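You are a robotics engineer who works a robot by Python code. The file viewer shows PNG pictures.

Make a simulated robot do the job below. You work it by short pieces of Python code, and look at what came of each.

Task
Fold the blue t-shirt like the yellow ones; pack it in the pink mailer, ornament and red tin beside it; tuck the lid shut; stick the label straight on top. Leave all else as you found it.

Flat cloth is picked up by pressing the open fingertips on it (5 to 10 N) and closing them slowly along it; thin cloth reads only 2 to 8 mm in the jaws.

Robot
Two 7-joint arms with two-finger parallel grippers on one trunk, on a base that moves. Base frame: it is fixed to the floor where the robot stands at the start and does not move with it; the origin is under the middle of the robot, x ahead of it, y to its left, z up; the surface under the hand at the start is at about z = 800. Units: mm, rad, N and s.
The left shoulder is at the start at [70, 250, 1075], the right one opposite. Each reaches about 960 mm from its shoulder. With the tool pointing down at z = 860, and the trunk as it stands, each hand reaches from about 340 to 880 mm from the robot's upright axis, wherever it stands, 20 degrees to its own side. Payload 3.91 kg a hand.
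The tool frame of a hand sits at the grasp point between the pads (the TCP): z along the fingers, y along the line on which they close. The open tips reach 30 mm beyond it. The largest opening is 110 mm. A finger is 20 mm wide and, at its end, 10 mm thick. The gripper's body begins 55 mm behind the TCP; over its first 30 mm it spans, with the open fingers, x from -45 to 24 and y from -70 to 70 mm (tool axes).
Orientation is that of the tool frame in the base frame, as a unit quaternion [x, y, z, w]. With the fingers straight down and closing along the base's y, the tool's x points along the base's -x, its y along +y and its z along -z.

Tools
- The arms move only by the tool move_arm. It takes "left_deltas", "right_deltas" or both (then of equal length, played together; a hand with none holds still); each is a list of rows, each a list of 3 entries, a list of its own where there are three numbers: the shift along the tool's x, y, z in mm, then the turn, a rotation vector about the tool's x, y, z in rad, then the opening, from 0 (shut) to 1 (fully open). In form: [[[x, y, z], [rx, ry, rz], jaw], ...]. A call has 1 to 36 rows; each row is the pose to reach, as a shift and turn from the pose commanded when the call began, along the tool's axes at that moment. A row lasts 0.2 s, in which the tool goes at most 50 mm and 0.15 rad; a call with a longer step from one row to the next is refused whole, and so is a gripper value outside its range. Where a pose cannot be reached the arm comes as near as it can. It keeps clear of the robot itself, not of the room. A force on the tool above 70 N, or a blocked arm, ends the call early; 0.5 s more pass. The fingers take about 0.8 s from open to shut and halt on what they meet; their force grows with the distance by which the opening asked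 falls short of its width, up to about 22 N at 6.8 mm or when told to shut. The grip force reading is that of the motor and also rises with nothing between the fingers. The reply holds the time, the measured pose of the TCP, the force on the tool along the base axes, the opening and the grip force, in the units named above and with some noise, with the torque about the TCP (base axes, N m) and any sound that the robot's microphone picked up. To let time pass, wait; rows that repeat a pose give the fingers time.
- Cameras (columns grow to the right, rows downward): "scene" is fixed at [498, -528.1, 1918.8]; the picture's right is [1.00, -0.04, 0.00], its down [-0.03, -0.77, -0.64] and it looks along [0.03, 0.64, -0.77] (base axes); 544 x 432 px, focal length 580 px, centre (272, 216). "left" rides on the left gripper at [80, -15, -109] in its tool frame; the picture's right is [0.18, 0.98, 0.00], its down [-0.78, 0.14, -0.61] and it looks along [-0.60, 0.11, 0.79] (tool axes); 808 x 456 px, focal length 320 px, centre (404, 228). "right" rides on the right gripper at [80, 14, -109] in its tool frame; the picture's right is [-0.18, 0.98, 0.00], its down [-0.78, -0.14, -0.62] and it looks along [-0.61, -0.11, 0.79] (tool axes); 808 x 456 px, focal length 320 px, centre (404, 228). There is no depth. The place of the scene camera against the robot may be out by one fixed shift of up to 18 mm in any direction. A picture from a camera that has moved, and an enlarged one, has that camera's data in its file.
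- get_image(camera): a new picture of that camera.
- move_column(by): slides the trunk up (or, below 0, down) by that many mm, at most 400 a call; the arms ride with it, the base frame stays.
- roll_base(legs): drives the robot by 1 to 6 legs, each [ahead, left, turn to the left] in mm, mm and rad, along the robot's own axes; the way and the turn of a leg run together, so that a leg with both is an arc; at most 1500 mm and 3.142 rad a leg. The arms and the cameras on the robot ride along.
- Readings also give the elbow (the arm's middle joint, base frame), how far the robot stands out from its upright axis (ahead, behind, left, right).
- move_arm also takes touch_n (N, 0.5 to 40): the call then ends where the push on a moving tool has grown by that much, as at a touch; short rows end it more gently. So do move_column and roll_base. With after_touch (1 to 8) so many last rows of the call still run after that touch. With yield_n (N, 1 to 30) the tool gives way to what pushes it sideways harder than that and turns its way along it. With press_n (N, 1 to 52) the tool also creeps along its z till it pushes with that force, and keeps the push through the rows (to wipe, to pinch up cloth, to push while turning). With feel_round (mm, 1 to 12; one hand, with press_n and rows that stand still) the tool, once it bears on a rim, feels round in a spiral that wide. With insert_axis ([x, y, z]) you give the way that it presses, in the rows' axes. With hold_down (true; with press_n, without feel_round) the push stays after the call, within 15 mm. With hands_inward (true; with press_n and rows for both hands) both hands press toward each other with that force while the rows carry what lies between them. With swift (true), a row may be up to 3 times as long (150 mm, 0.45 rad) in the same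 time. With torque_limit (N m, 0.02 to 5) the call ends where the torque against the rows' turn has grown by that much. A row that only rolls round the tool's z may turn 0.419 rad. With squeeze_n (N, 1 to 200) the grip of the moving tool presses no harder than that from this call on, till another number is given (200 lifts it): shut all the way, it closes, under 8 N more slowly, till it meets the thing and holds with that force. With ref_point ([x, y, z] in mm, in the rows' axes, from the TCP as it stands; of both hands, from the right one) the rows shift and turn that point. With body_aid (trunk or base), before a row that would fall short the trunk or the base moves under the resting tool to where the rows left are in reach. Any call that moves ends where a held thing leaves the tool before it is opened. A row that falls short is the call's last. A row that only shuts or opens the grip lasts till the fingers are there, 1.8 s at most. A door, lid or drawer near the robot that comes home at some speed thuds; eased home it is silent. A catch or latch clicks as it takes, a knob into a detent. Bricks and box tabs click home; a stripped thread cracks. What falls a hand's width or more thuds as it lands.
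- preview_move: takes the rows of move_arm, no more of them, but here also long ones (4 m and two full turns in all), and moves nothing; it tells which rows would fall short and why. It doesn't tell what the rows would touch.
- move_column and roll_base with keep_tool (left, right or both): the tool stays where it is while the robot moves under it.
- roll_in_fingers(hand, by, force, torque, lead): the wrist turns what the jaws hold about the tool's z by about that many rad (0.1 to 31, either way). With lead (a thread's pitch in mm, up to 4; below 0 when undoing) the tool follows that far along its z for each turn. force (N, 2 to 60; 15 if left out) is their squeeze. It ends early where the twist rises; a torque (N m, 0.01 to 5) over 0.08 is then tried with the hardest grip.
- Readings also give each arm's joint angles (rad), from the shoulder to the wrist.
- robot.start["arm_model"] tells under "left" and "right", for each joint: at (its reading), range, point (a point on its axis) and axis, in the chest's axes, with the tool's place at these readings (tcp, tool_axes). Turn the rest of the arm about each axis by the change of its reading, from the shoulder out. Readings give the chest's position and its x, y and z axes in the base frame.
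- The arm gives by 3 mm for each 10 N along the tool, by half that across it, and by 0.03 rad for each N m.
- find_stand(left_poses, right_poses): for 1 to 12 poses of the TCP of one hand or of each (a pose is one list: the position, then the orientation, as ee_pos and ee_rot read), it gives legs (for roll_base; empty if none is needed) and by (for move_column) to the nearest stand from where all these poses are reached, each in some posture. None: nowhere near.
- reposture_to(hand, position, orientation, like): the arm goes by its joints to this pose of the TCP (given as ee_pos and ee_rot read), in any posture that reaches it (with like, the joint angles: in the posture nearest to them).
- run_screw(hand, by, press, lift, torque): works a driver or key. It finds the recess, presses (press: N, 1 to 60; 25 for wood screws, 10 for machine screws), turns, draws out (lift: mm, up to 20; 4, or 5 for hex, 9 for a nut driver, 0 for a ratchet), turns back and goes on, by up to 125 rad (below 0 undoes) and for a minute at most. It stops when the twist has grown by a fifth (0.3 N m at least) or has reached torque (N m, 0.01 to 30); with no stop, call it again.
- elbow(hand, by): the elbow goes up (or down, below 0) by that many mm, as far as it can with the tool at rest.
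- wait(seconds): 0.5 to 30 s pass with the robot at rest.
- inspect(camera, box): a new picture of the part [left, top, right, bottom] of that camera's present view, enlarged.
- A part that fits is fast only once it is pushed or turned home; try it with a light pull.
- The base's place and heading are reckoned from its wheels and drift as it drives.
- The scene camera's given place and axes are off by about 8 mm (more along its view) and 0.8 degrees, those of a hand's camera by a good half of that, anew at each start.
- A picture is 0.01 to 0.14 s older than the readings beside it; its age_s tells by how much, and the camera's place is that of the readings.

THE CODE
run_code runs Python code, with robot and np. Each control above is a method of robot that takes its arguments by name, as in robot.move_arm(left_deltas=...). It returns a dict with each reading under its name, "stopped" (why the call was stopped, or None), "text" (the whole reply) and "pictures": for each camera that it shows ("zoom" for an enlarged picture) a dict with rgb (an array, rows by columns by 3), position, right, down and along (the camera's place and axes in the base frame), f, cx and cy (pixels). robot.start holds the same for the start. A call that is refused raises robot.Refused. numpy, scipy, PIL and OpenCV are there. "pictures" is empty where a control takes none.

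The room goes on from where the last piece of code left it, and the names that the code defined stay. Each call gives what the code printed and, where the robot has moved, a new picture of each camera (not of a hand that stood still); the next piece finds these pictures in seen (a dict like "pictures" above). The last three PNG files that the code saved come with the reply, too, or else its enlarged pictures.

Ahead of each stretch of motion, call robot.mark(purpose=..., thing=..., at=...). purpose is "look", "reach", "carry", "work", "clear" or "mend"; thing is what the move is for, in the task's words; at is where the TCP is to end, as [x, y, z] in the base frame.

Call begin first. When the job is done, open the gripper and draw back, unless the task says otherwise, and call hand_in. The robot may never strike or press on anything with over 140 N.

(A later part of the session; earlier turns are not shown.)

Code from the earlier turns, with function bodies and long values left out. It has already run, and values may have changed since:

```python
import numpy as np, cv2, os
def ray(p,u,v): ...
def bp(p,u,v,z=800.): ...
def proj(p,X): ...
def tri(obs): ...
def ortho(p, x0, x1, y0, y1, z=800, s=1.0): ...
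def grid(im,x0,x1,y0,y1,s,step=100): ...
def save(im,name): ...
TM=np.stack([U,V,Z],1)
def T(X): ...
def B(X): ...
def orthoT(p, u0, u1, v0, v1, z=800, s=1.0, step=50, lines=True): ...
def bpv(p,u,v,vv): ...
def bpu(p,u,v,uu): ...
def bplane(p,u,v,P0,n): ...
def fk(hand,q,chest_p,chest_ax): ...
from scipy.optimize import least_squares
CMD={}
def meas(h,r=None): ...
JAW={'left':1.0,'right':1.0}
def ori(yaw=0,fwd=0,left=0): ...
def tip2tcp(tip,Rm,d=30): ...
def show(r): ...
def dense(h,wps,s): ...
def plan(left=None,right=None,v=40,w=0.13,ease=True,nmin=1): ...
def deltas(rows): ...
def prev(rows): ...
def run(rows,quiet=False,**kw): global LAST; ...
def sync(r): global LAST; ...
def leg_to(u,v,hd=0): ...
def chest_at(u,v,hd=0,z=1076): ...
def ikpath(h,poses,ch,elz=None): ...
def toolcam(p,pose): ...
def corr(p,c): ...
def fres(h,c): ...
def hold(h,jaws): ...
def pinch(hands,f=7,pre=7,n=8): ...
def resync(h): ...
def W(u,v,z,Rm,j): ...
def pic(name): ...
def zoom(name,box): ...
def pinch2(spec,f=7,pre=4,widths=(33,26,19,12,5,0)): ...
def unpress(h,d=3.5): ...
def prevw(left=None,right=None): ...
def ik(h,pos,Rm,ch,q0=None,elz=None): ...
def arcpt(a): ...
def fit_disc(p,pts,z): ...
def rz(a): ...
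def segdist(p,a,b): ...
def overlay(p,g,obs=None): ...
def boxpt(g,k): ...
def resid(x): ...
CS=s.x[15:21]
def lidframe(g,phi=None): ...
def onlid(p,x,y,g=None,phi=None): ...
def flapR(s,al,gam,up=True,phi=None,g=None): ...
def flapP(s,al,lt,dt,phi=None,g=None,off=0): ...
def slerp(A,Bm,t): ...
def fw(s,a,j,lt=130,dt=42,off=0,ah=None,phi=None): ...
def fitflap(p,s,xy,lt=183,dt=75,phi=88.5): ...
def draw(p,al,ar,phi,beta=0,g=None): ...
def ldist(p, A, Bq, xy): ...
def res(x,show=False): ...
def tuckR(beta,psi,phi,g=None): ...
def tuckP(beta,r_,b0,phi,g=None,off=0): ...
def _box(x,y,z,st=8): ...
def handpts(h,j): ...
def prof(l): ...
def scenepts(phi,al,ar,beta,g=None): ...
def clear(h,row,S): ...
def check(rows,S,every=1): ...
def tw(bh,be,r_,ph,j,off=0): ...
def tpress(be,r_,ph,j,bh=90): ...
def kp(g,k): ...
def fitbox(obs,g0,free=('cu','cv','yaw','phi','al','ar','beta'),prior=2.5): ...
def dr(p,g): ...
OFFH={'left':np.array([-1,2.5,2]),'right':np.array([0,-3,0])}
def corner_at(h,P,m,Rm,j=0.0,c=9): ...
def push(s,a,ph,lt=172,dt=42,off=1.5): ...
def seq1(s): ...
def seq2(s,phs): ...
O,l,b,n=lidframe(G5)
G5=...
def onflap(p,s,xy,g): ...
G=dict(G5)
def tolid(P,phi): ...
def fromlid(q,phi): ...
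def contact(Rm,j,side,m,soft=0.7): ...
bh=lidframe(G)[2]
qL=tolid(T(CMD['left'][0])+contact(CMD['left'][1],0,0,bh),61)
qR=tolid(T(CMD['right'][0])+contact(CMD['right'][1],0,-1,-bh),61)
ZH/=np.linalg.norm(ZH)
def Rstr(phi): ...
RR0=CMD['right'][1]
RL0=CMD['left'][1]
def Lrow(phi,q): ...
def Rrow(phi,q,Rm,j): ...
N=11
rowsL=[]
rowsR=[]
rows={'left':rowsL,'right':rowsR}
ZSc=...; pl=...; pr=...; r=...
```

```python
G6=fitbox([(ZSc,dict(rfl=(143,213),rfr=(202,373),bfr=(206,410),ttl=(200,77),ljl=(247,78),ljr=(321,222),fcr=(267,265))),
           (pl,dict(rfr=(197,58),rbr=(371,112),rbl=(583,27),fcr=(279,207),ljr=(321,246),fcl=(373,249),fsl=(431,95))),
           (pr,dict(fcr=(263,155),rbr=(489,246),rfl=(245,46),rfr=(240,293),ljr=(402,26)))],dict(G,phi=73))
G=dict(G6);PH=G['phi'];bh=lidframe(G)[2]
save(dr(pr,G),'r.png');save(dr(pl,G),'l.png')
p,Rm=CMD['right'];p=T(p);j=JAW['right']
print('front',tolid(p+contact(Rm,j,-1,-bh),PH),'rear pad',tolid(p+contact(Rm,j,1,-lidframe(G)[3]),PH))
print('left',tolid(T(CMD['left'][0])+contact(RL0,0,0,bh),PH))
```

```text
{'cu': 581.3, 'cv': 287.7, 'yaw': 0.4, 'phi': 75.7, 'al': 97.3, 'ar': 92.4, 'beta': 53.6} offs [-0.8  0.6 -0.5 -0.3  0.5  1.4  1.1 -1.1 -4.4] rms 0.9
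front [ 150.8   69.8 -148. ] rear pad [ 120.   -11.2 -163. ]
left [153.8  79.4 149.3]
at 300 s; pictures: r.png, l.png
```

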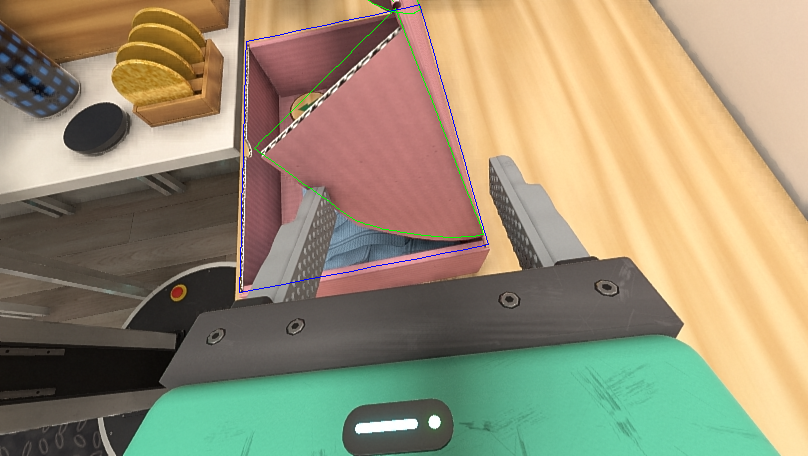

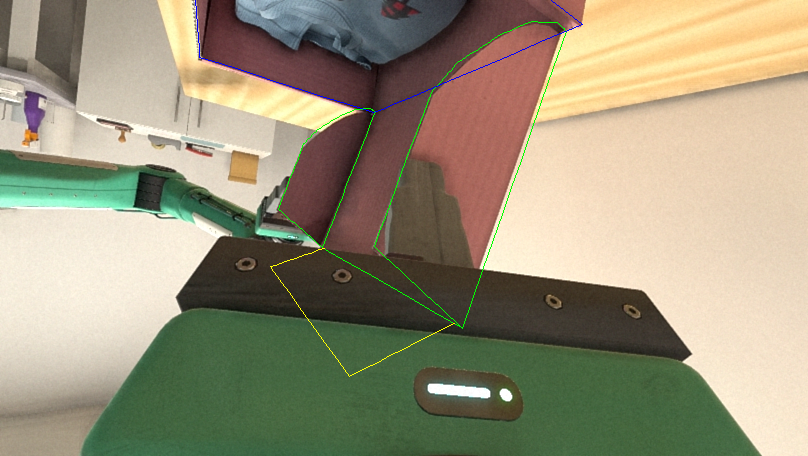

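```python
qR=tolid(p+contact(Rm,j,-1,-bh),PH);qL=tolid(T(CMD['left'][0])+contact(RL0,0,0,bh),PH);RR1=CMD['right'][1]
def Rstrad(phi,j,lc,bc):
    Rm=Rstr(phi);n=lidframe(G,phi)[3]
    cf=contact(Rm,j,-1,-bh);cr=contact(Rm,j,1,-n)
    d=(cf-cr)@n-1.5
    return (fromlid([lc,d,bc],phi)-cf,Rm,j)
Lw=[];Rw=[]
Lw.append(Lrow(PH,qL));Rw.append(Rrow(PH,qR+[0,-1,0],slerp(RR1,Rstr(PH),0.5),0.75))
Lw.append(Lrow(74,qL+[1,-4,0]));Rw.append(Rstrad(74,0.75,152,qR[2]))
for ph,j_,dl,ll in ((66,0.62,60,158),(57,0.52,47,163),(47,0.48,44,166),(37,0.47,43,168),(26,0.47,43,168)):
    Lw.append(Lrow(ph,[ll,dl,qL[2]]));Rw.append(Rstrad(ph,j_,ll-4,qR[2]))
for ph,wl,wr in zip((PH,74,66,57,47,37,26),Lw,Rw):
    S=scenepts(ph,95,95,55)
    print(ph,'front',tolid(wr[0]+contact(wr[1],wr[2],-1,-bh),ph),'rear',tolid(wr[0]+contact(wr[1],wr[2],1,-lidframe(G,ph)[3]),ph),clear('right',wr,S),'L',wl[0])
rows=plan(left=Lw,right=Rw,v=10,w=0.06);prev(rows)
```

```text
75.69742093697307 front [ 150.8   68.8 -148. ] rear [ 122.1  -12.6 -144.8] {'fing': (5, 'fr'), 'body': (61, 'fr'), 'cam': (78, 'fr')} L [ 568.8  467.7 1024.3]
74 front [ 152.    76.6 -148. ] rear [ 132.3   -1.5 -123.9] {'fing': (1, 'lid'), 'body': (49, 'fr'), 'cam': (69, 'fr')} L [ 568.6  467.7 1022.9]
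66 front [ 154.    61.9 -148. ] rear [ 136.3   -1.5 -124.7] {'fing': (2, 'lid'), 'body': (53, 'fr'), 'cam': (75, 'fr')} L [ 564.7  467.6 1014.8]
57 front [ 159.    50.6 -148. ] rear [ 143.5   -1.5 -125.4] {'fing': (2, 'lid'), 'body': (57, 'fr'), 'cam': (83, 'fr')} L [ 555.5  467.6 1006. ]
47 front [ 162.    45.7 -148. ] rear [ 148.7   -1.5 -124.2] {'fing': (2, 'lid'), 'body': (60, 'fr'), 'cam': (88, 'fr')} L [538.3 467.5 986.3]
37 front [ 164.    44.2 -148. ] rear [ 154.9   -1.5 -122.5] {'fing': (1, 'lid'), 'body': (62, 'fr'), 'cam': (93, 'fr')} L [523.7 467.4 961.6]
26 front [ 164.   44. -148.] rear [ 168.2   -1.5 -121.8] {'fing': (3, 'lid'), 'body': (62, 'fr'), 'cam': (97, 'fr')} L [513.9 467.3 929.9]
preview 25 rows: every row is in reach
at 300 s; pictures: scene
```

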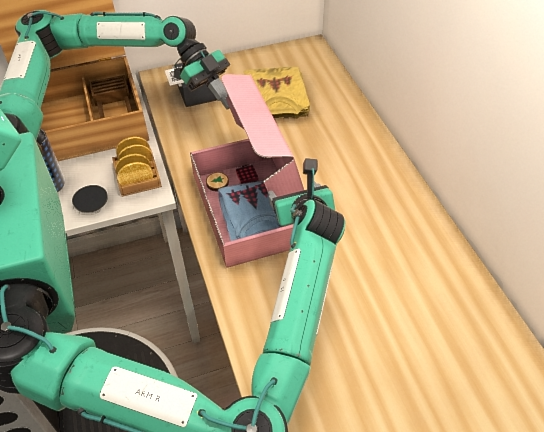

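```python
Lw=[Lrow(PH,qL),Lrow(PH,qL+[0.5,-1,0])]
Rw=[Rrow(PH,qR+[0,-2,0],slerp(RR1,Rstr(PH),0.45),0.73),Rrow(PH,qR+[0,-5,0],Rstr(PH),0.68)]
for ph,j_,dl,ll in ((67,0.58,58,158),(57,0.50,46,163),(47,0.48,44,166),(37,0.47,43,168),(26,0.47,43,168)):
    Lw.append(Lrow(ph,[ll,dl,qL[2]]));Rw.append(Rstrad(ph,j_,ll-4,qR[2]))
for ph,wl,wr in zip((PH,PH,67,57),Lw,Rw):
    print(ph,'front',tolid(wr[0]+contact(wr[1],wr[2],-1,-bh),ph),'rear',tolid(wr[0]+contact(wr[1],wr[2],1,-lidframe(G,ph)[3]),ph),'L',wl[0])
rows=plan(left=Lw,right=Rw,v=10,w=0.06)
if prev(rows):
    robot.mark(purpose='work',thing='lid of the pink mailer',at=B(Rw[-1][0]).tolist())
    r=run(rows,touch_n=7)
    pl=pic('left');pr=pic('right')
    ZS=zoom('scene',[165,80,365,280]);ZSc=corr(ZS,CS);g=dict(G,phi=26)
    save(dr(ZSc,g),'z.png')
```

```text
75.69742093697307 front [ 150.8   67.8 -148. ] rear [ 122.   -11.8 -146.9] L [ 568.8  467.7 1024.3]
75.69742093697307 front [ 150.8   64.8 -148. ] rear [ 132.2   -6.5 -127.4] L [ 569.7  467.7 1025. ]
67 front [ 154.   58. -148.] rear [ 136.8   -1.5 -126.8] L [ 568.6  467.7 1017.7]
57 front [ 159.    48.7 -148. ] rear [ 143.7   -1.5 -126.4] L [ 556.4  467.6 1006.5]
preview 25 rows: every row is in reach
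t 307.8 stopped: None
  left tcp [514.  467.7 929.3] tip [524.8 445.7 912.1] z [ 36. -74. -57.] x [-25.  51. -82.] F [-0.6  1.5 -0.7] w 0.0 gf 3.6 elb [ 113.   780.3 1070.9]
  right tcp [538.2 126.  951.7] tip [530.7 151.8 938.4] z [-25.  86. -44.] x [-90.  -3.  44.] F [ 0.3 -1.7  2.8] w 52.5 gf 2.3 elb [ 374.3 -342.1  947. ]
   ["left joints allow a turn about the tool's z of: [2.094, -3.84]", "right joints allow a turn about the tool's z of: [6.109, -1.047]"]
at 308 s; pictures: scene, right, left, z.png
```

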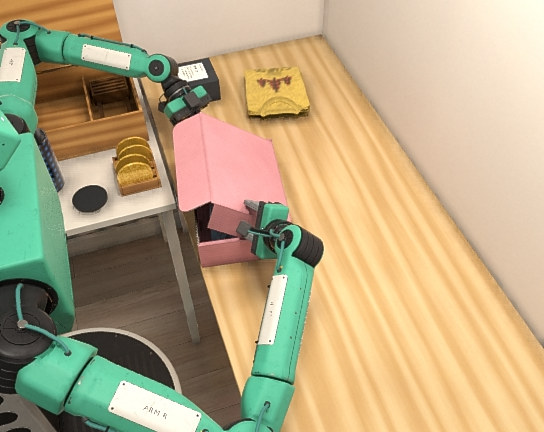

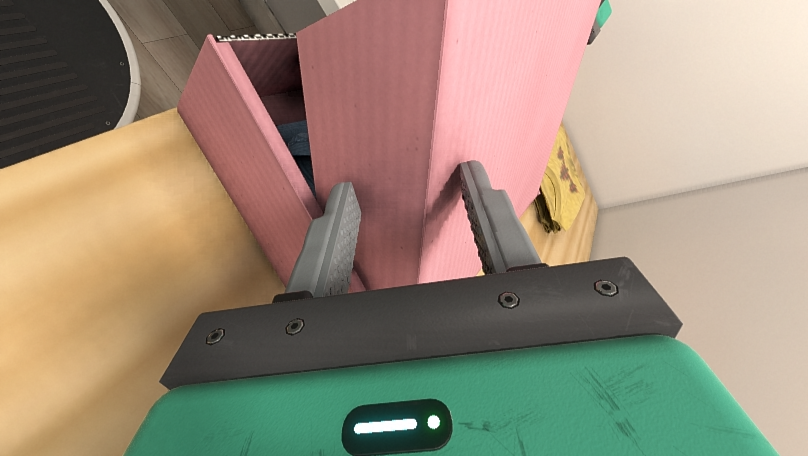

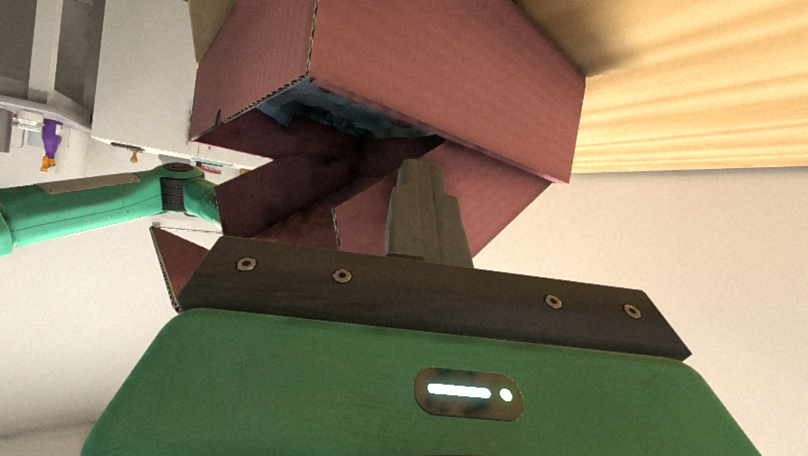

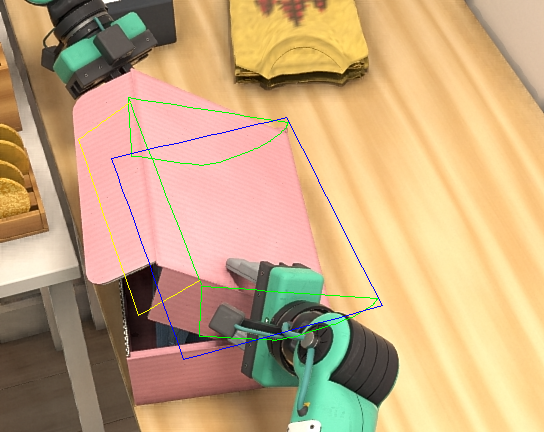

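```python
G7=fitbox([(ZSc,dict(rfr=(127,358),bfr=(135,404),ljl=(132,68),ljr=(157,262),rbl=(284,124))),
           (pl,dict(rfr=(190,140),rfl=(310,79),rbl=(569,182),bbl=(585,76),fcl=(333,208),fcr=(216,185))),
           (pr,dict(fcr=(297,33),rfr=(210,35),bfr=(178,108)))],dict(G,phi=35,yaw=-10,cu=550))
save(dr(pr,G7),'r.png');save(dr(pl,G7),'l.png');save(dr(ZSc,G7),'z.png')
G=dict(G7);PH=G['phi'];bh=lidframe(G)[2]
p,Rm=CMD['right'];p=T(p);j=JAW['right']
print('front',tolid(p+contact(Rm,j,-1,-bh),PH),'rear pad',tolid(p+contact(Rm,j,1,-lidframe(G)[3]),PH))
print('left',tolid(T(CMD['left'][0])+contact(RL0,0,0,bh),PH))
print([boxpt(G,k) for k in ('bfr','bfl','bbr','bbl')])
r=robot.wait(seconds=0.6);LAST=r;print(T(r['left_force']),T(r['right_force']),r['right_ft_torque'],r['right_grip_force'])
```

```text
{'cu': 549.9, 'cv': 287.1, 'yaw': -8.5, 'phi': 35.2, 'al': 97.3, 'ar': 92.1, 'beta': 53.6} offs [-0.4  1.4  3.   0.7 -0.9  2.3 -0.2 -0.5 -0.7] rms 0.7
front [ 105.1   37.5 -149.2] rear pad [ 133.7   -2.2 -123. ]
left [151.9  64.2 143.4]
[array([417.8, 146.8, 801.9]), array([464.3, 459.8, 801.9]), array([635.4, 114.4, 801.9]), array([682. , 427.4, 801.9])]
[-0.3  1.4 -0.8] [ 0.7 -1.7  2.4] [0.04, 0.08, -0.07] 2.3
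at 308 s; pictures: scene, r.png, l.png, z.png
```

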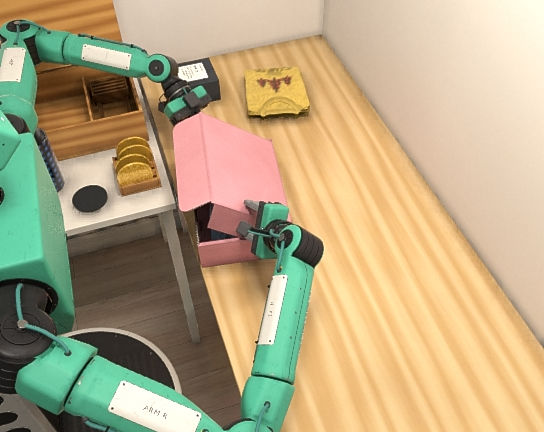

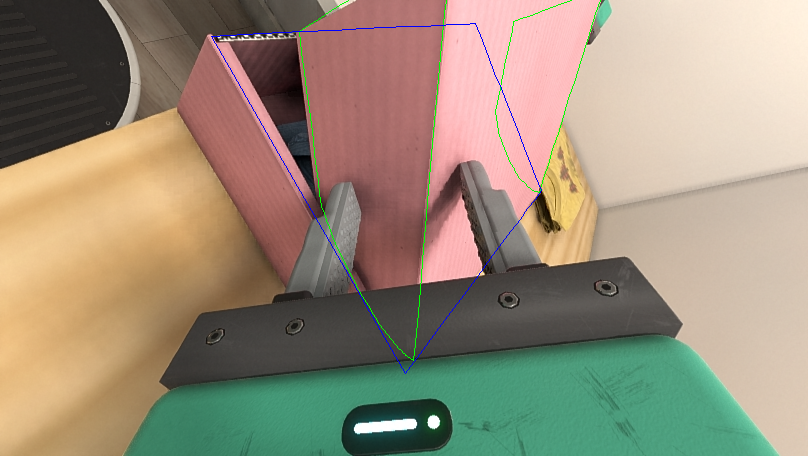

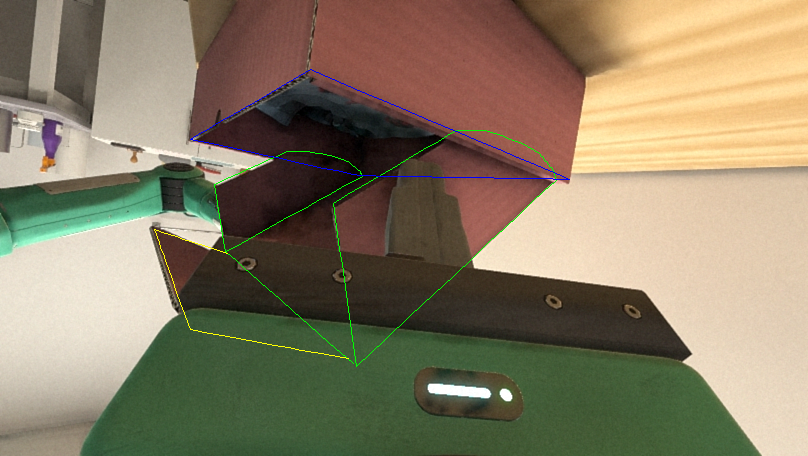

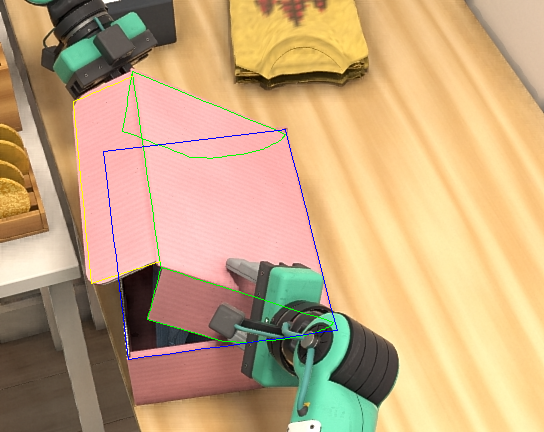

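```python
def RF(g,f=27): return rz(g['yaw'])@ori(-90,f,0)
def tuckrow(be,ph,r_,b0,j=0.45,g=None,off=1.5,du=0,f=27):
    g=g or G;Rm=RF(g,f);P=tuckP(be,r_,b0,ph,g=g,off=off)+du*(rz(g['yaw'])@[1,0,0]);m=tuckP(be,r_,b0,ph,g=g,off=1)-tuckP(be,r_,b0,ph,g=g)
    A=TM.T@Rm;c=A@np.array([0,-55*j-1.0,29.3])
    return (P+[0,0,2]-c,Rm,j)
RFl=RF(G)
Lw=[W(512,474,928,RL0,0.0),W(472,478,1005,slerp(RL0,RFl,0.4),0.1),W(442,395,1048,slerp(RL0,RFl,0.8),0.4),tuckrow(53.6,35.2,47,-20,off=28),tuckrow(53.6,35.2,47,-20,off=4),tuckrow(64,33,46,-20)]
rows=plan(left=Lw,v=26)
np.set_printoptions(suppress=True,precision=0,linewidth=200)
check(rows,scenepts(35.2,90,90,53.6));prev(rows)
for be,ph,r_,du in ((64,33,46,0),(85,28,44,15),(105,24,42,24),(100,14,42,24)):
    w_=tuckrow(be,ph,r_,-20,du=du);g=dict(G,cu=G['cu']+du*np.cos(np.radians(G['yaw'])),cv=G['cv']+du*np.sin(np.radians(G['yaw'])))
    O,l,b,n=lidframe(g,ph);X=w_[0]+contact(w_[1],w_[2],1,-n)-O
    print(be,ph,'rear finger l,n',X@l,X@n,prevw(left=[w_]))
Rb=rz(G['yaw'])@ori(0,8,10);pb=np.array([G['cu'],G['cv'],0])+rz(G['yaw'])@[110+24+10,-20,0]+[0,0,858];print(pb)
print(prevw(right=[W(640,150,960,slerp(CMD['right'][1],Rb,0.6),0.9),W(*pb,Rb,0.9)]),clear('right',W(*pb,Rb,0.9),scenepts(35,90,90,60)))
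```

```text
left 0 [522. 454. 915.] {'fing': (2, 'fl'), 'body': (25, 'tuck'), 'cam': (106, 'tuck')}
left 1 [516. 469. 922.] {'fing': (17, 'fl'), 'body': (42, 'tuck'), 'cam': (119, 'tuck')}
left 2 [504. 474. 942.] {'fing': (20, 'fl'), 'body': (58, 'tuck'), 'cam': (123, 'tuck')}
left 3 [493. 475. 963.] {'fing': (24, 'fl'), 'body': (73, 'tuck'), 'cam': (126, 'tuck')}
left 4 [483. 477. 983.] {'fing': (27, 'tuck'), 'body': (88, 'tuck'), 'cam': (135, 'tuck')}
left 5 [ 474.  478. 1001.] {'fing': (28, 'tuck'), 'body': (103, 'tuck'), 'cam': (147, 'tuck')}
left 6 [ 464.  472. 1017.] {'fing': (34, 'tuck'), 'body': (115, 'tuck'), 'cam': (156, 'tuck')}
left 7 [ 455.  455. 1030.] {'fing': (38, 'tuck'), 'body': (122, 'tuck'), 'cam': (158, 'tuck')}
left 8 [ 448.  434. 1040.] {'fing': (45, 'tuck'), 'body': (127, 'tuck'), 'cam': (160, 'tuck')}
left 9 [ 443.  412. 1046.] {'fing': (51, 'tuck'), 'body': (131, 'tuck'), 'cam': (163, 'tuck')}
left 10 [ 442.  387. 1048.] {'fing': (51, 'tuck'), 'body': (133, 'tuck'), 'cam': (161, 'tuck')}
left 11 [ 443.  363. 1047.] {'fing': (49, 'tuck'), 'body': (131, 'tuck'), 'cam': (159, 'tuck')}
left 12 [ 445.  338. 1045.] {'fing': (46, 'tuck'), 'body': (128, 'tuck'), 'cam': (156, 'tuck')}
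left 13 [ 447.  314. 1042.] {'fing': (41, 'tuck'), 'body': (124, 'tuck'), 'cam': (154, 'tuck')}
left 14 [ 450.  289. 1037.] {'fing': (34, 'tuck'), 'body': (116, 'tuck'), 'cam': (150, 'tuck')}
left 15 [ 459.  280. 1018.] {'fing': (13, 'tuck'), 'body': (95, 'tuck'), 'cam': (129, 'tuck')}
left 16 [ 461.  280. 1000.] {'fing': (0, 'tuck'), 'body': (78, 'tuck'), 'cam': (111, 'tuck')}
left 17 [462. 280. 991.] {'fing': (1, 'tuck'), 'body': (70, 'tuck'), 'cam': (103, 'tuck')}
preview 18 rows: every row is in reach
64 33 rear finger l,n 208.496208942538 -4.807667319319127 every row is in reach
85 28 rear finger l,n 188.44204975357573 0.5606871629045049 every row is in reach
105 24 rear finger l,n 170.75219351580742 -0.06389740406117907 every row is in reach
100 14 rear finger l,n 167.71617734887457 6.751092668101201 every row is in reach
[689. 246. 858.]
every row is in reach {'fing': (19, 'box'), 'body': (33, 'lid'), 'cam': (7, 'lid')}
at 308 s; pictures: scene
```

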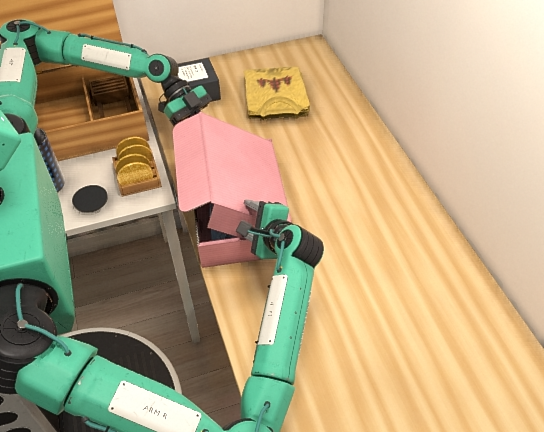

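```python
FP=30;JS=0.5;RFl=RF(G,FP)
Lw=[W(512,474,928,RL0,0.0),W(472,478,1005,slerp(RL0,RFl,0.4),0.1),W(442,395,1044,slerp(RL0,RFl,0.8),0.45),tuckrow(53.6,35.2,50,-20,JS,off=24,f=FP),tuckrow(53.6,35.2,50,-20,JS,off=4,f=FP),tuckrow(65,33,48,-20,JS,f=FP)]
rows=plan(left=Lw,v=24)
if prev(rows):
    robot.mark(purpose='reach',thing='front tuck flap of the pink mailer lid',at=B(Lw[-1][0]).tolist())
    r=run(rows)
    pl=pic('left');pr=pic('right')
    ZS=zoom('scene',[155,80,355,280]);ZSc=corr(ZS,CS);g=dict(G,phi=33,beta=65,al=90,ar=90)
    save(dr(ZSc,g),'z.png');save(dr(pl,g),'l.png');save(dr(pr,g),'r.png')
```

```text
preview 19 rows: every row is in reach
t 312.8 stopped: None
  left tcp [ 447.  282. 1018.] tip [462. 280. 992.] z [ 50.  -7. -87.] x [14. 99.  0.] F [0. 1. 2.] w 55.5 gf 0.0 elb [ 335.  657. 1183.]
  right tcp [538. 127. 951.] tip [530. 152. 937.] z [-25.  86. -44.] x [-90.  -4.  44.] F [-0. -1. -0.] w 51.5 gf 0.1 elb [ 375. -341.  945.]
   ["left joints allow a turn about the tool's z of: [2.793, -3.142]"]
at 313 s; pictures: scene, left, z.png, l.png, r.png
```

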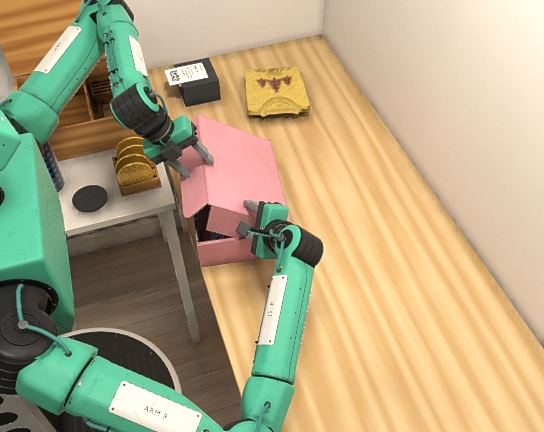

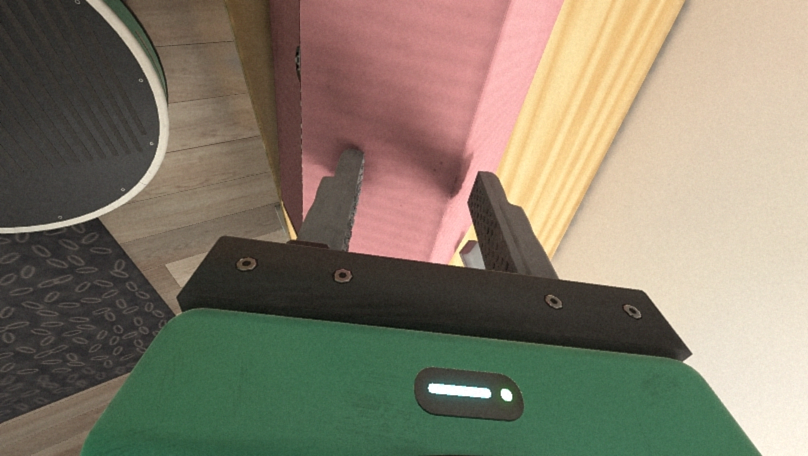

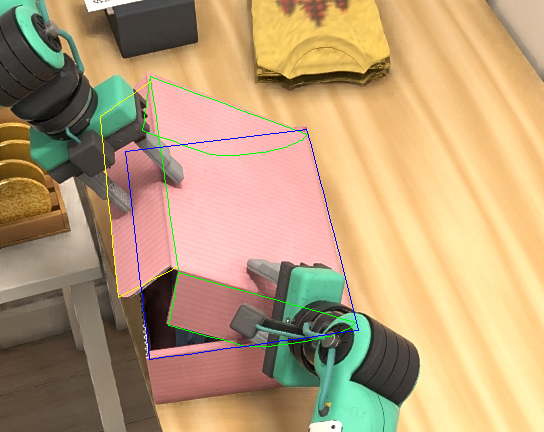

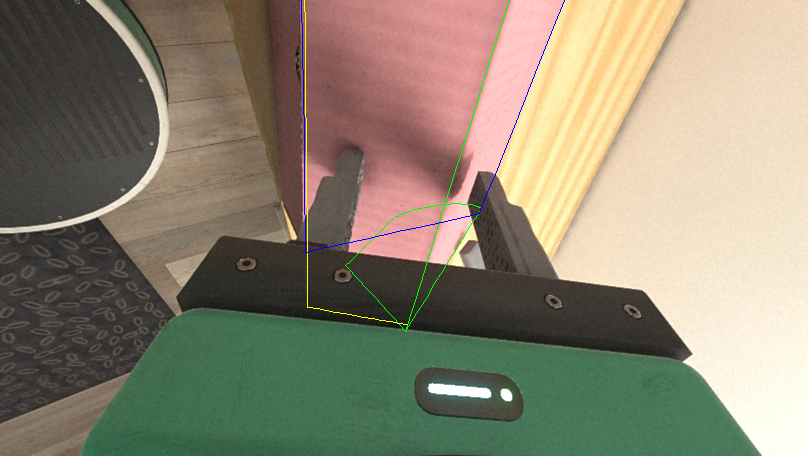

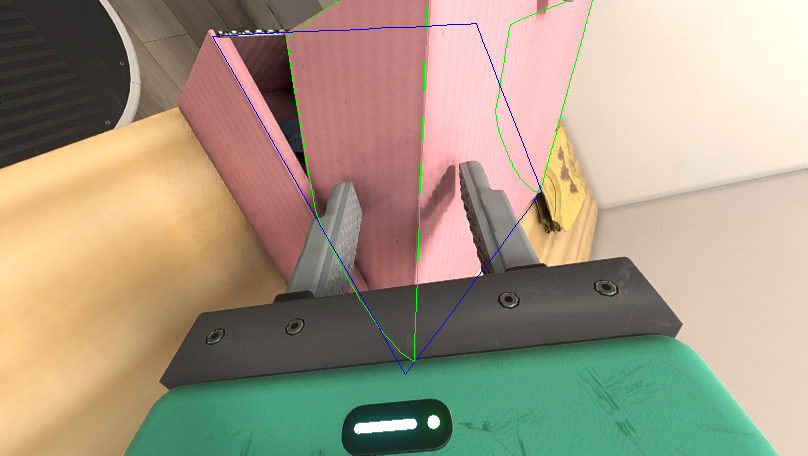

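```python
GT=dict(G,cu=572,cv=276,yaw=-2.0)
Rb=rz(GT['yaw'])@ori(0,0,8);pb=np.array([GT['cu'],GT['cv'],0])+rz(GT['yaw'])@[110+10,-15,0]+[0,0,864]
R1=CMD['right'][1]
Rw=[W(545,112,957,R1,0.5),W(625,130,975,slerp(R1,Rb,0.45),0.65),W(700,225,945,slerp(R1,Rb,0.9),0.9),W(*(pb+[6,0,30]),Rb,0.9),W(*pb,Rb,0.9)]
rows=plan(right=Rw,v=30)
check(rows,scenepts(35,90,90,65))
if prev(rows):
    robot.mark(purpose='reach',thing='back wall of the pink mailer',at=B(Rw[-1][0]).tolist())
    r=run(rows)
    pl=pic('left');pr=pic('right')
    ZS=zoom('scene',[155,80,355,280]);ZSc=corr(ZS,CS);g=dict(G,phi=33,beta=65,al=90,ar=90)
    save(dr(ZSc,g),'z.png');save(dr(pl,g),'l.png');save(dr(pr,g),'r.png')
```

```text
right 0 [532. 143. 943.] {'fing': (7, 'lid'), 'body': (73, 'fr'), 'cam': (111, 'fr')}
right 1 [537. 124. 949.] {'fing': (17, 'fr'), 'body': (93, 'fr'), 'cam': (131, 'fr')}
right 2 [556. 113. 963.] {'fing': (38, 'fr'), 'body': (114, 'fr'), 'cam': (150, 'fr')}
right 3 [579. 117. 970.] {'fing': (39, 'fr'), 'body': (122, 'fr'), 'cam': (151, 'fr')}
right 4 [598. 121. 974.] {'fing': (44, 'fr'), 'body': (126, 'fr'), 'cam': (148, 'fr')}
right 5 [618. 127. 975.] {'fing': (51, 'fr'), 'body': (131, 'fr'), 'cam': (145, 'fr')}
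right 6 [641. 140. 973.] {'fing': (55, 'fr'), 'body': (132, 'fr'), 'cam': (138, 'fr')}
right 7 [662. 159. 968.] {'fing': (58, 'fr'), 'body': (131, 'fr'), 'cam': (131, 'fr')}
right 8 [679. 181. 962.] {'fing': (63, 'lid'), 'body': (129, 'fr'), 'cam': (128, 'lid')}
right 9 [693. 204. 954.] {'fing': (66, 'box'), 'body': (129, 'fr'), 'cam': (125, 'lid')}
right 10 [700. 228. 943.] {'fing': (63, 'box'), 'body': (125, 'lid'), 'cam': (114, 'lid')}
right 11 [700. 247. 921.] {'fing': (49, 'box'), 'body': (107, 'lid'), 'cam': (91, 'lid')}
right 12 [697. 257. 894.] {'fing': (30, 'box'), 'body': (84, 'lid'), 'cam': (65, 'lid')}
right 13 [694. 257. 874.] {'fing': (20, 'box'), 'body': (65, 'lid'), 'cam': (47, 'lid')}
right 14 [691. 257. 864.] {'fing': (18, 'box'), 'body': (56, 'lid'), 'cam': (37, 'lid')}
preview 15 rows: every row is in reach
t 316.2 stopped: None
  left tcp [ 448.  282. 1018.] tip [462. 280. 992.] z [ 50.  -7. -87.] x [14. 99.  0.] F [-0. -0.  1.] w 55.5 gf 0.1 elb [ 337.  656. 1184.]
  right tcp [691. 253. 892.] tip [691. 257. 862.] z [  1.  14. -99.] x [-100.    3.   -1.] F [-0. -0.  0.] w 99.5 gf 0.0 elb [ 467.  -87. 1074.]
   ["right joints allow a turn about the tool's z of: [5.061, -0.873]"]
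at 316 s; pictures: scene, right, z.png, l.png, r.png
```

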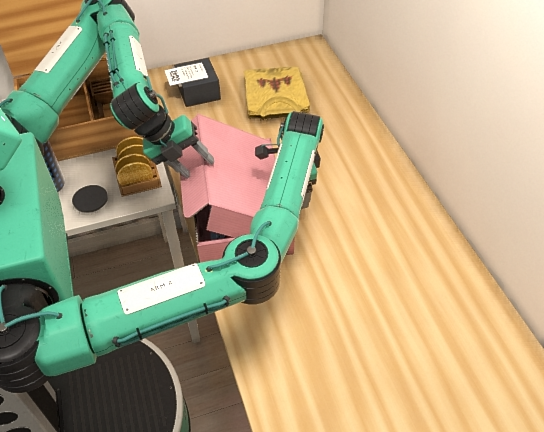

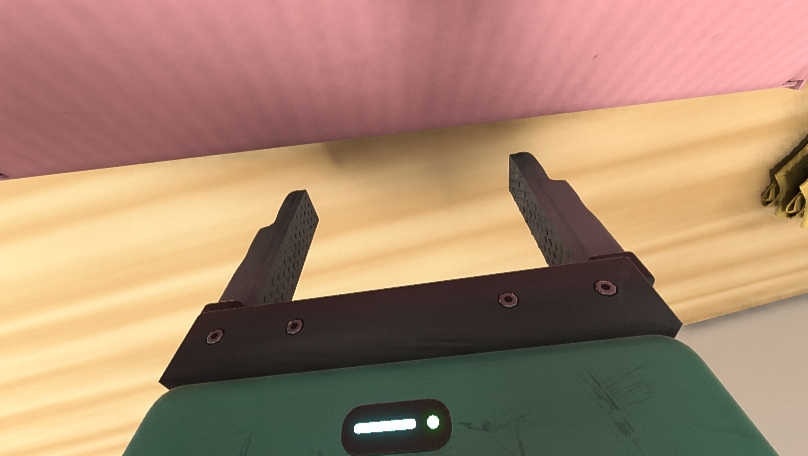

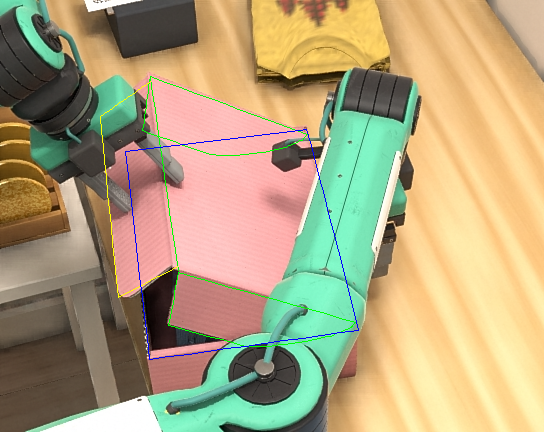

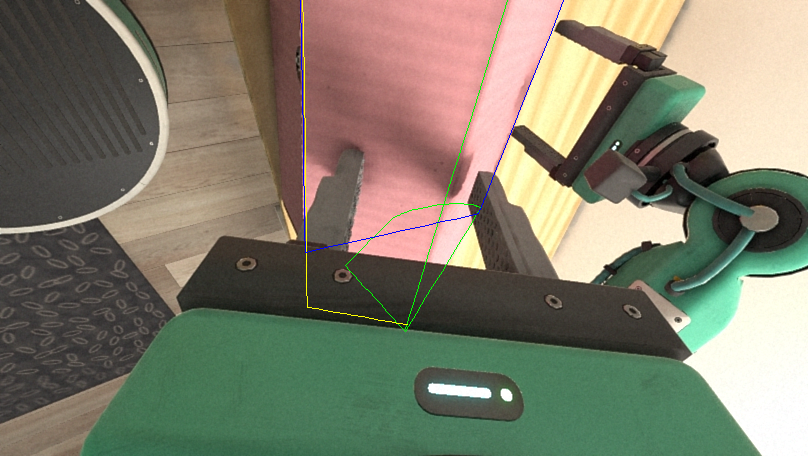

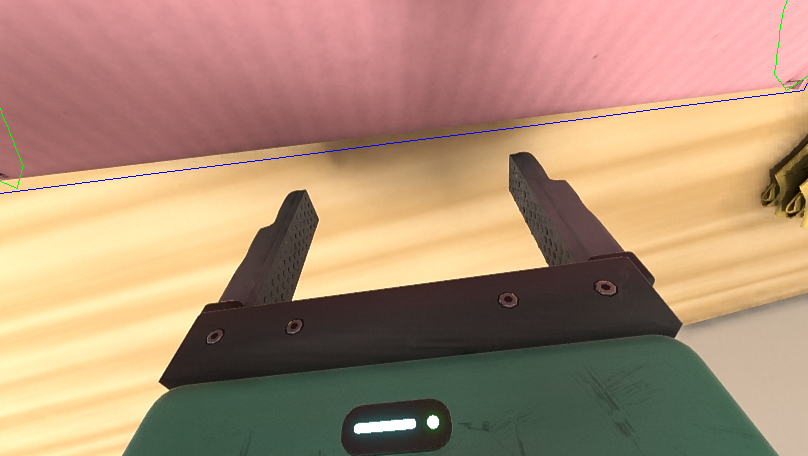

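```python
GT=dict(GT,cu=574.5)
def gmix(t): return dict(G,**{k:G[k]+t*(GT[k]-G[k]) for k in ('cu','cv','yaw')})
Lw=[tuckrow(be,ph,r_,-20,JS,g=gmix(t),f=FP) for be,ph,r_,t in ((73,31.5,48,0.08),(78,30,48,0.5),(82,29,48,0.95),(93,27,47,1),(104,25,46,1))]
for w_,(ph,t) in zip(Lw,((31.5,.08),(30,.5),(29,.95),(27,1),(25,1))):
    O,l,b,n=lidframe(gmix(t),ph);X=w_[0]+contact(w_[1],w_[2],1,-n)-O;print(w_[0],'rear finger l,n',round(X@l),round(X@n,1))
rows=plan(left=Lw,v=9,w=0.05)
if prev(rows):
    robot.mark(purpose='work',thing='front tuck flap of the pink mailer lid',at=B(Lw[-1][0]).tolist())
    r=run(rows,touch_n=10)
    pl=pic('left');pr=pic('right')
    ZS=zoom('scene',[155,80,355,280]);ZSc=corr(ZS,CS);g=dict(GT,phi=25,beta=104,al=90,ar=90)
    save(dr(ZSc,g),'z.png');save(dr(pl,g),'l.png');save(dr(pr,g),'r.png')
```

```text
[ 451.  280. 1007.] rear finger l,n 201 -5.6
[463. 271. 998.] rear finger l,n 196 -3.7
[476. 261. 992.] rear finger l,n 191 -2.5
[483. 259. 981.] rear finger l,n 181 -1.8
[490. 259. 971.] rear finger l,n 170 -2.7
preview 11 rows: every row is in reach
t 319.8 stopped: None
  left tcp [490. 258. 972.] tip [504. 258. 946.] z [ 49.  -2. -87.] x [  4. 100.   0.] F [-5.  0.  3.] w 55.2 gf 1.6 elb [ 373.  622. 1166.]
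  right tcp [692. 252. 892.] tip [693. 256. 862.] z [  1.  14. -99.] x [-100.    4.   -1.] F [ 3. -0.  0.] w 99.8 gf 0.0 elb [ 467.  -86. 1074.]
   ["left joints allow a turn about the tool's z of: [3.142, -3.142]"]
at 320 s; pictures: scene, left, z.png, l.png, r.png
```

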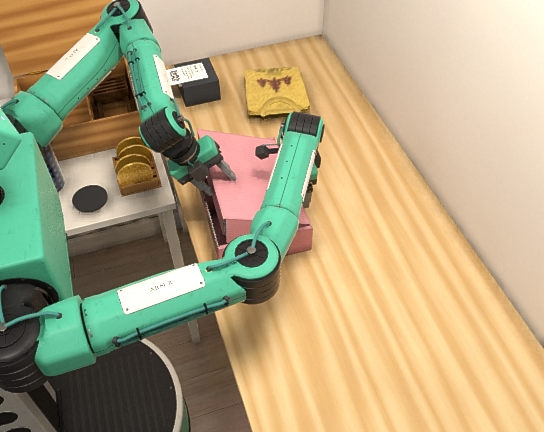

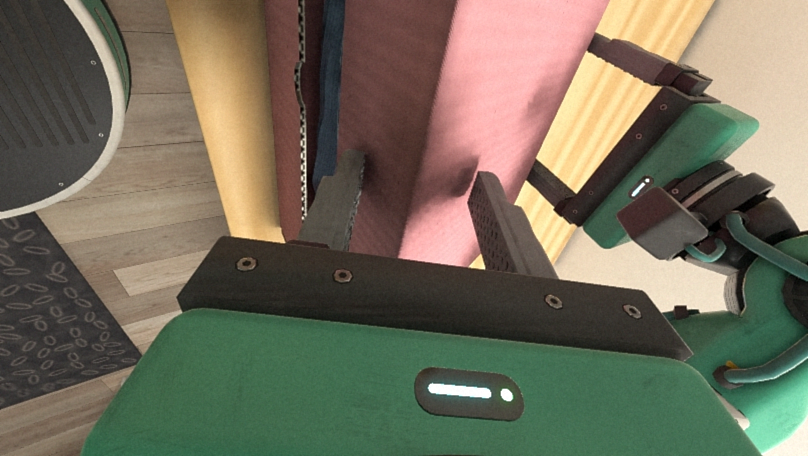

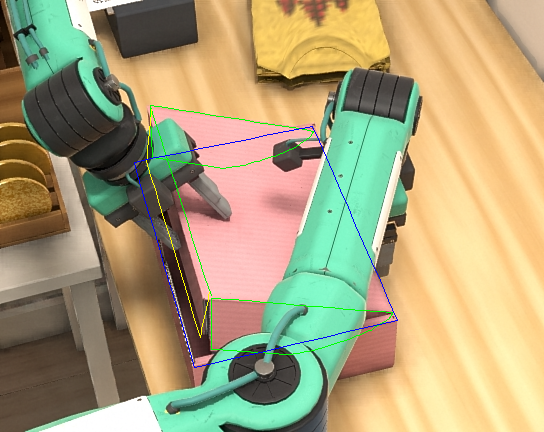

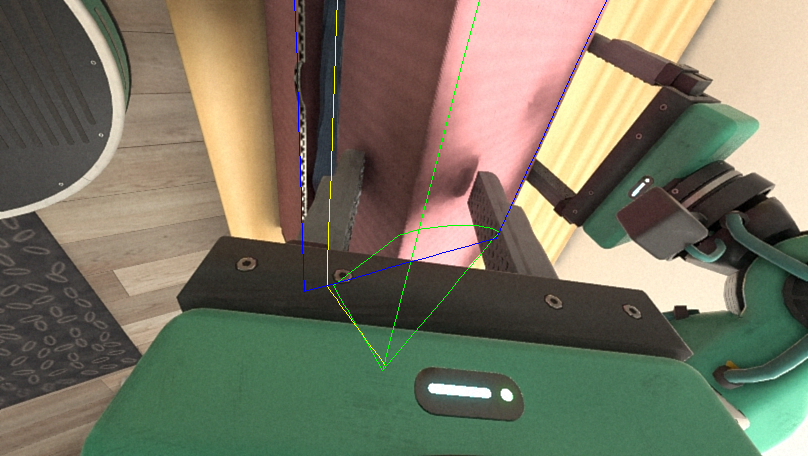

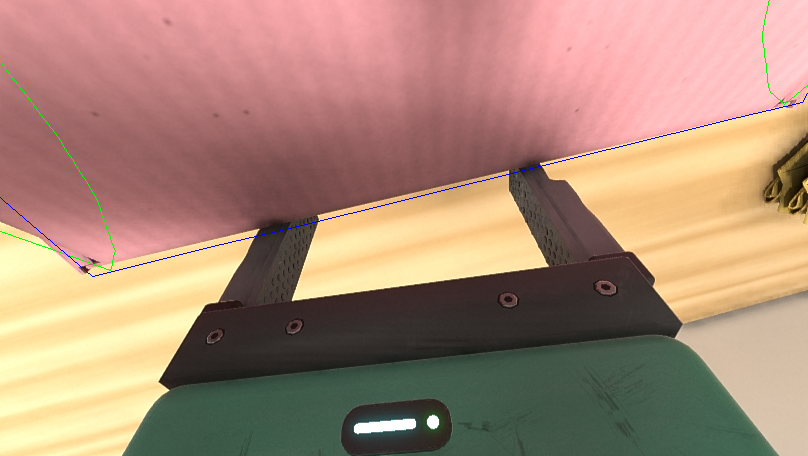

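```python
np.set_printoptions(suppress=True,precision=1,linewidth=200)
def res(x):
    g=dict(GT,cu=x[0],yaw=x[1],phi=x[2],beta=x[3],cv=x[4]);o=x[5:8];e=[]
    for xy in [(457,0),(403,255)]: e.append(ldist(pl,tuckP(0,0,100,x[2],g)+o,tuckP(0,0,-100,x[2],g)+o,xy))
    for xy in [(345,0),(337,150)]: e.append(ldist(pl,tuckP(x[3],73,100,x[2],g,1.5)+o,tuckP(x[3],73,-100,x[2],g,1.5)+o,xy))
    for xy in [(299,0),(301,215)]: e.append(ldist(pl,boxpt(g,'rfl')+o,boxpt(g,'rfr')+o,xy))
    for xy in [(606,0),(523,185)]: e.append(ldist(pl,boxpt(g,'rbl')+o,boxpt(g,'rbr')+o,xy))
    for xy in [(266,0),(281,240)]: e.append(ldist(pl,boxpt(g,'bfl')+o,boxpt(g,'bfr')+o,xy))
    for k,xy in (('rfr',(195,361)),('rbr',(396,315)),('ljl',(150,106)),('ljr',(211,300)),('bbr',(394,366))): e+=list(0.4*(np.array(proj(ZSc,B(kp(g,k))))-xy))
    return np.r_[e,o/2.5]
s=least_squares(res,[574,-2,23,105,276,0,0,0]);print(s.x,s.fun)
G=dict(GT,cu=s.x[0]+s.x[5],yaw=s.x[1],phi=s.x[2],beta=s.x[3],cv=s.x[4],al=90,ar=90);oz=s.x[7]
save(dr(pl,G),'l.png');save(dr(ZSc,G),'z.png')
p,Rm=CMD['left'];c=T(p)+TM.T@Rm@np.array([0,-55*JS-1,29.3])-[0,0,oz]
P0=tuckP(G['beta'],0,0,G['phi']);t=tuckP(G['beta'],1,0,G['phi'])-P0;m=tuckP(G['beta'],0,0,G['phi'],off=1)-P0
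rC,bC,oC=(c-P0)@t,(c-P0)@lidframe(G)[2],(c-P0)@m;print('contact r,b,off',rC,bC,oC)
for ph,be in ((G['phi'],G['beta']),(19,105),(15,101)):
    E=rz(-G['yaw'])@(tuckP(be,73,0,ph,off=1.5)-[G['cu'],G['cv'],884]);print(ph,be,'edge inside wall',E[0]+107,'above rim',E[2])
```

```text
[577.2  -2.2  23.  109.3 280.3  -0.7   0.   -0.3] [ 1.8 -3.  -0.1  0.2 -0.   2.5  1.  -1.8 -2.6  0.9 -0.   0.9  0.6  0.5 -0.3  0.2 -0.5 -0.5 -0.1 -1.2 -0.3  0.  -0.1]
contact r,b,off 36.205444960419385 -24.74051818061788 6.684534673134746
22.964094933815062 109.29877985589829 edge inside wall 14.173779803667642 above rim 10.998251899613365
19 105 edge inside wall 8.4978630252796 above rim -2.656745851606388
15 101 edge inside wall 4.17152587905224 above rim -16.80755703478917
at 320 s; pictures: l.png, z.png
```

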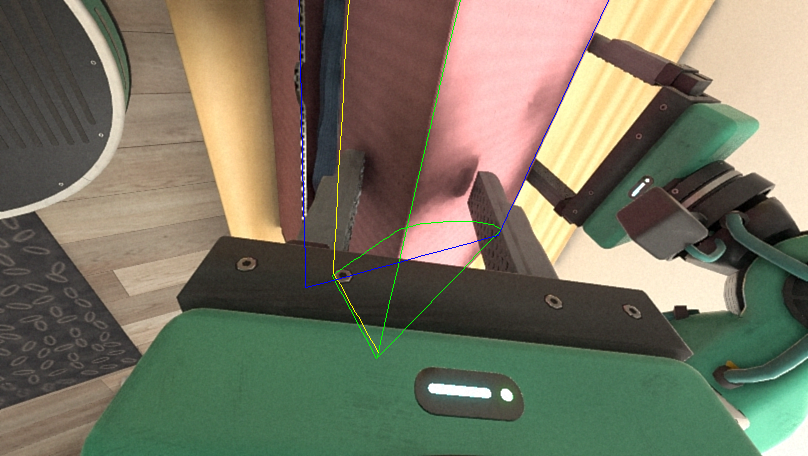

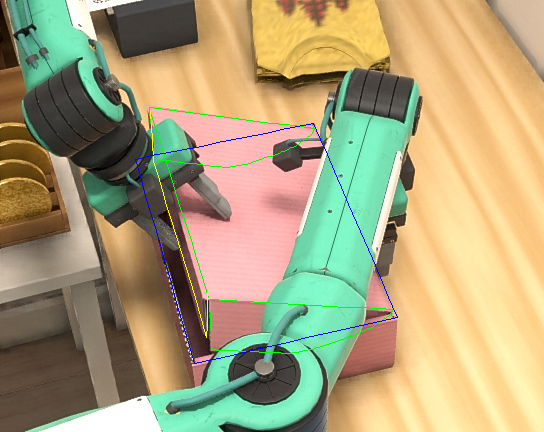

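```python
Rm=CMD['left'][1];cc=TM.T@Rm@np.array([0,-55*JS-1,29.3])
Lw=[(tuckP(be,rC,bC,ph,off=oC)+[0,0,oz]-cc,Rm,JS) for ph,be in ((19,107.5),(16,105),(13.5,102.5))]
rows=plan(left=Lw,v=8)
if prev(rows):
    robot.mark(purpose='work',thing='front tuck flap of the pink mailer lid',at=B(Lw[-1][0]).tolist())
    r=run(rows,touch_n=8)
    pl=pic('left');pr=pic('right')
    ZS=zoom('scene',[155,80,355,280]);ZSc=corr(ZS,CS);g=dict(G,phi=13.5,beta=102.5)
    save(dr(ZSc,g),'z.png');save(dr(pl,g),'l.png')
```

```text
preview 7 rows: every row is in reach
t 321.9 stopped: None
  left tcp [480.7 258.5 938.6] tip [495.7 257.9 912.7] z [ 50.  -2. -86.] x [  4. 100.   0.] F [-3.4 -1.2  3.5] w 56.5 gf 4.0 elb [ 378.9  622.4 1147.1]
  right tcp [692.3 252.1 892.1] tip [692.7 256.3 862.4] z [  1.  14. -99.] x [-100.    4.   -1.] F [ 3.3 -0.2  0.2] w 99.8 gf 0.1 elb [ 467.1  -86.  1075.1]
   ["left joints allow a turn about the tool's z of: [3.142, -3.142]"]
at 322 s; pictures: scene, left, z.png, l.png
```

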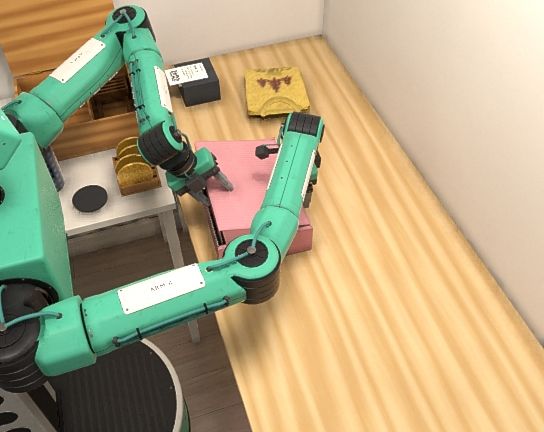

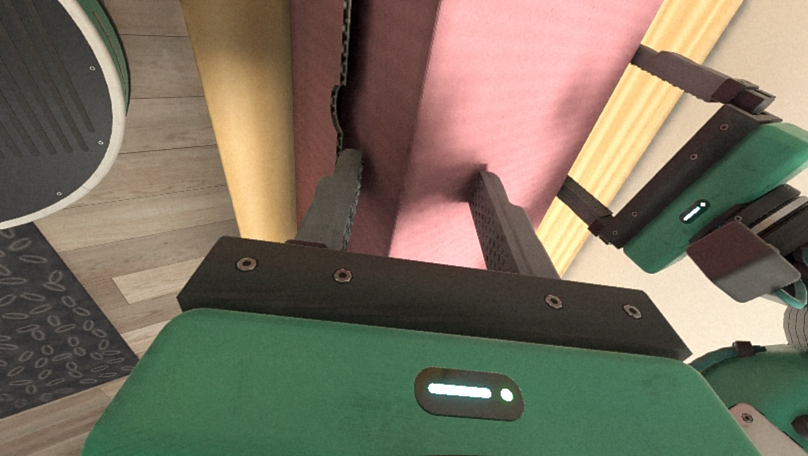

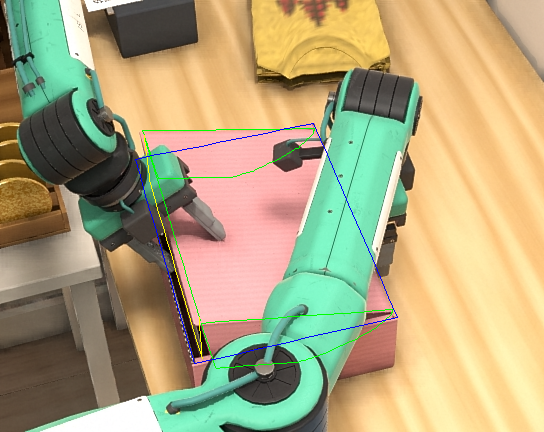

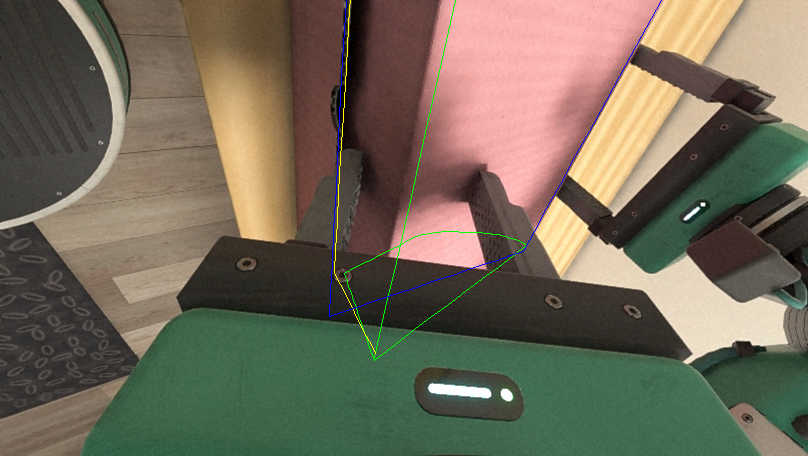

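```python
p,Rm=CMD['left'];nn=lidframe(G,13.5)[3]
qT=tolid(T(p)+contact(Rm,JS,1,-nn),13.5);print(qT)
def toprow(ph,f,j,dn=0):
    R_=RF(G,f);return (fromlid(qT+[0,dn,0],ph)-contact(R_,j,1,-lidframe(G,ph)[3]),R_,j)
Lw=[toprow(13.5,25,0.62),toprow(12,21,0.72),toprow(7,20,0.74),toprow(0,20,0.74,dn=5)]
rows=plan(left=Lw,v=9,w=0.05)
print([np.round(w_[0]+contact(w_[1],w_[2],-1,np.array([0,0,1.]))).tolist() for w_ in Lw],Lw[-1][0]+contact(Lw[-1][1],.74,1,np.array([0,0,1.])))
if prev(rows):
    robot.mark(purpose='work',thing='lid of the pink mailer',at=B(Lw[-1][0]).tolist())
    r=run(rows,touch_n=13)
    p,Rm=meas('left');print('rear tip',T(p)+contact(Rm,r['left_grip_width']/110,1,np.array([0,0,1.])))
    pl=pic('left');pr=pic('right')
    ZS=zoom('scene',[155,80,355,280]);ZSc=corr(ZS,CS);g=dict(G,phi=0,beta=90)
    save(ZS['rgb'],'z.png');save(dr(pl,g),'l.png');save(dr(pr,g),'r.png')
```

```text
[169.2  -1.3 -24.5]
[[450.0, 261.0, 893.0], [436.0, 261.0, 890.0], [431.0, 261.0, 876.0], [430.0, 261.0, 850.0]] [515.  258.2 881.3]
preview 10 rows: every row is in reach
t 324.8 stopped: None
  left tcp [466.9 259.3 898.7] tip [477.5 258.9 870.7] z [ 35.  -1. -93.] x [  3. 100.   0.] F [ 1.5  1.8 10. ] w 81.5 gf 2.1 elb [ 383.7  621.  1128.1]
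  right tcp [690.9 252.4 892.6] tip [691.2 256.6 862.9] z [  1.  14. -99.] x [-100.    3.   -1.] F [-0.4 -0.2  0. ] w 99.5 gf 0.2 elb [ 467.1  -85.9 1074.1]
   ["left joints allow a turn about the tool's z of: [3.142, -3.142]"]
rear tip [516.2 257.5 885.3]
at 325 s; pictures: scene, left, z.png, l.png, r.png
```

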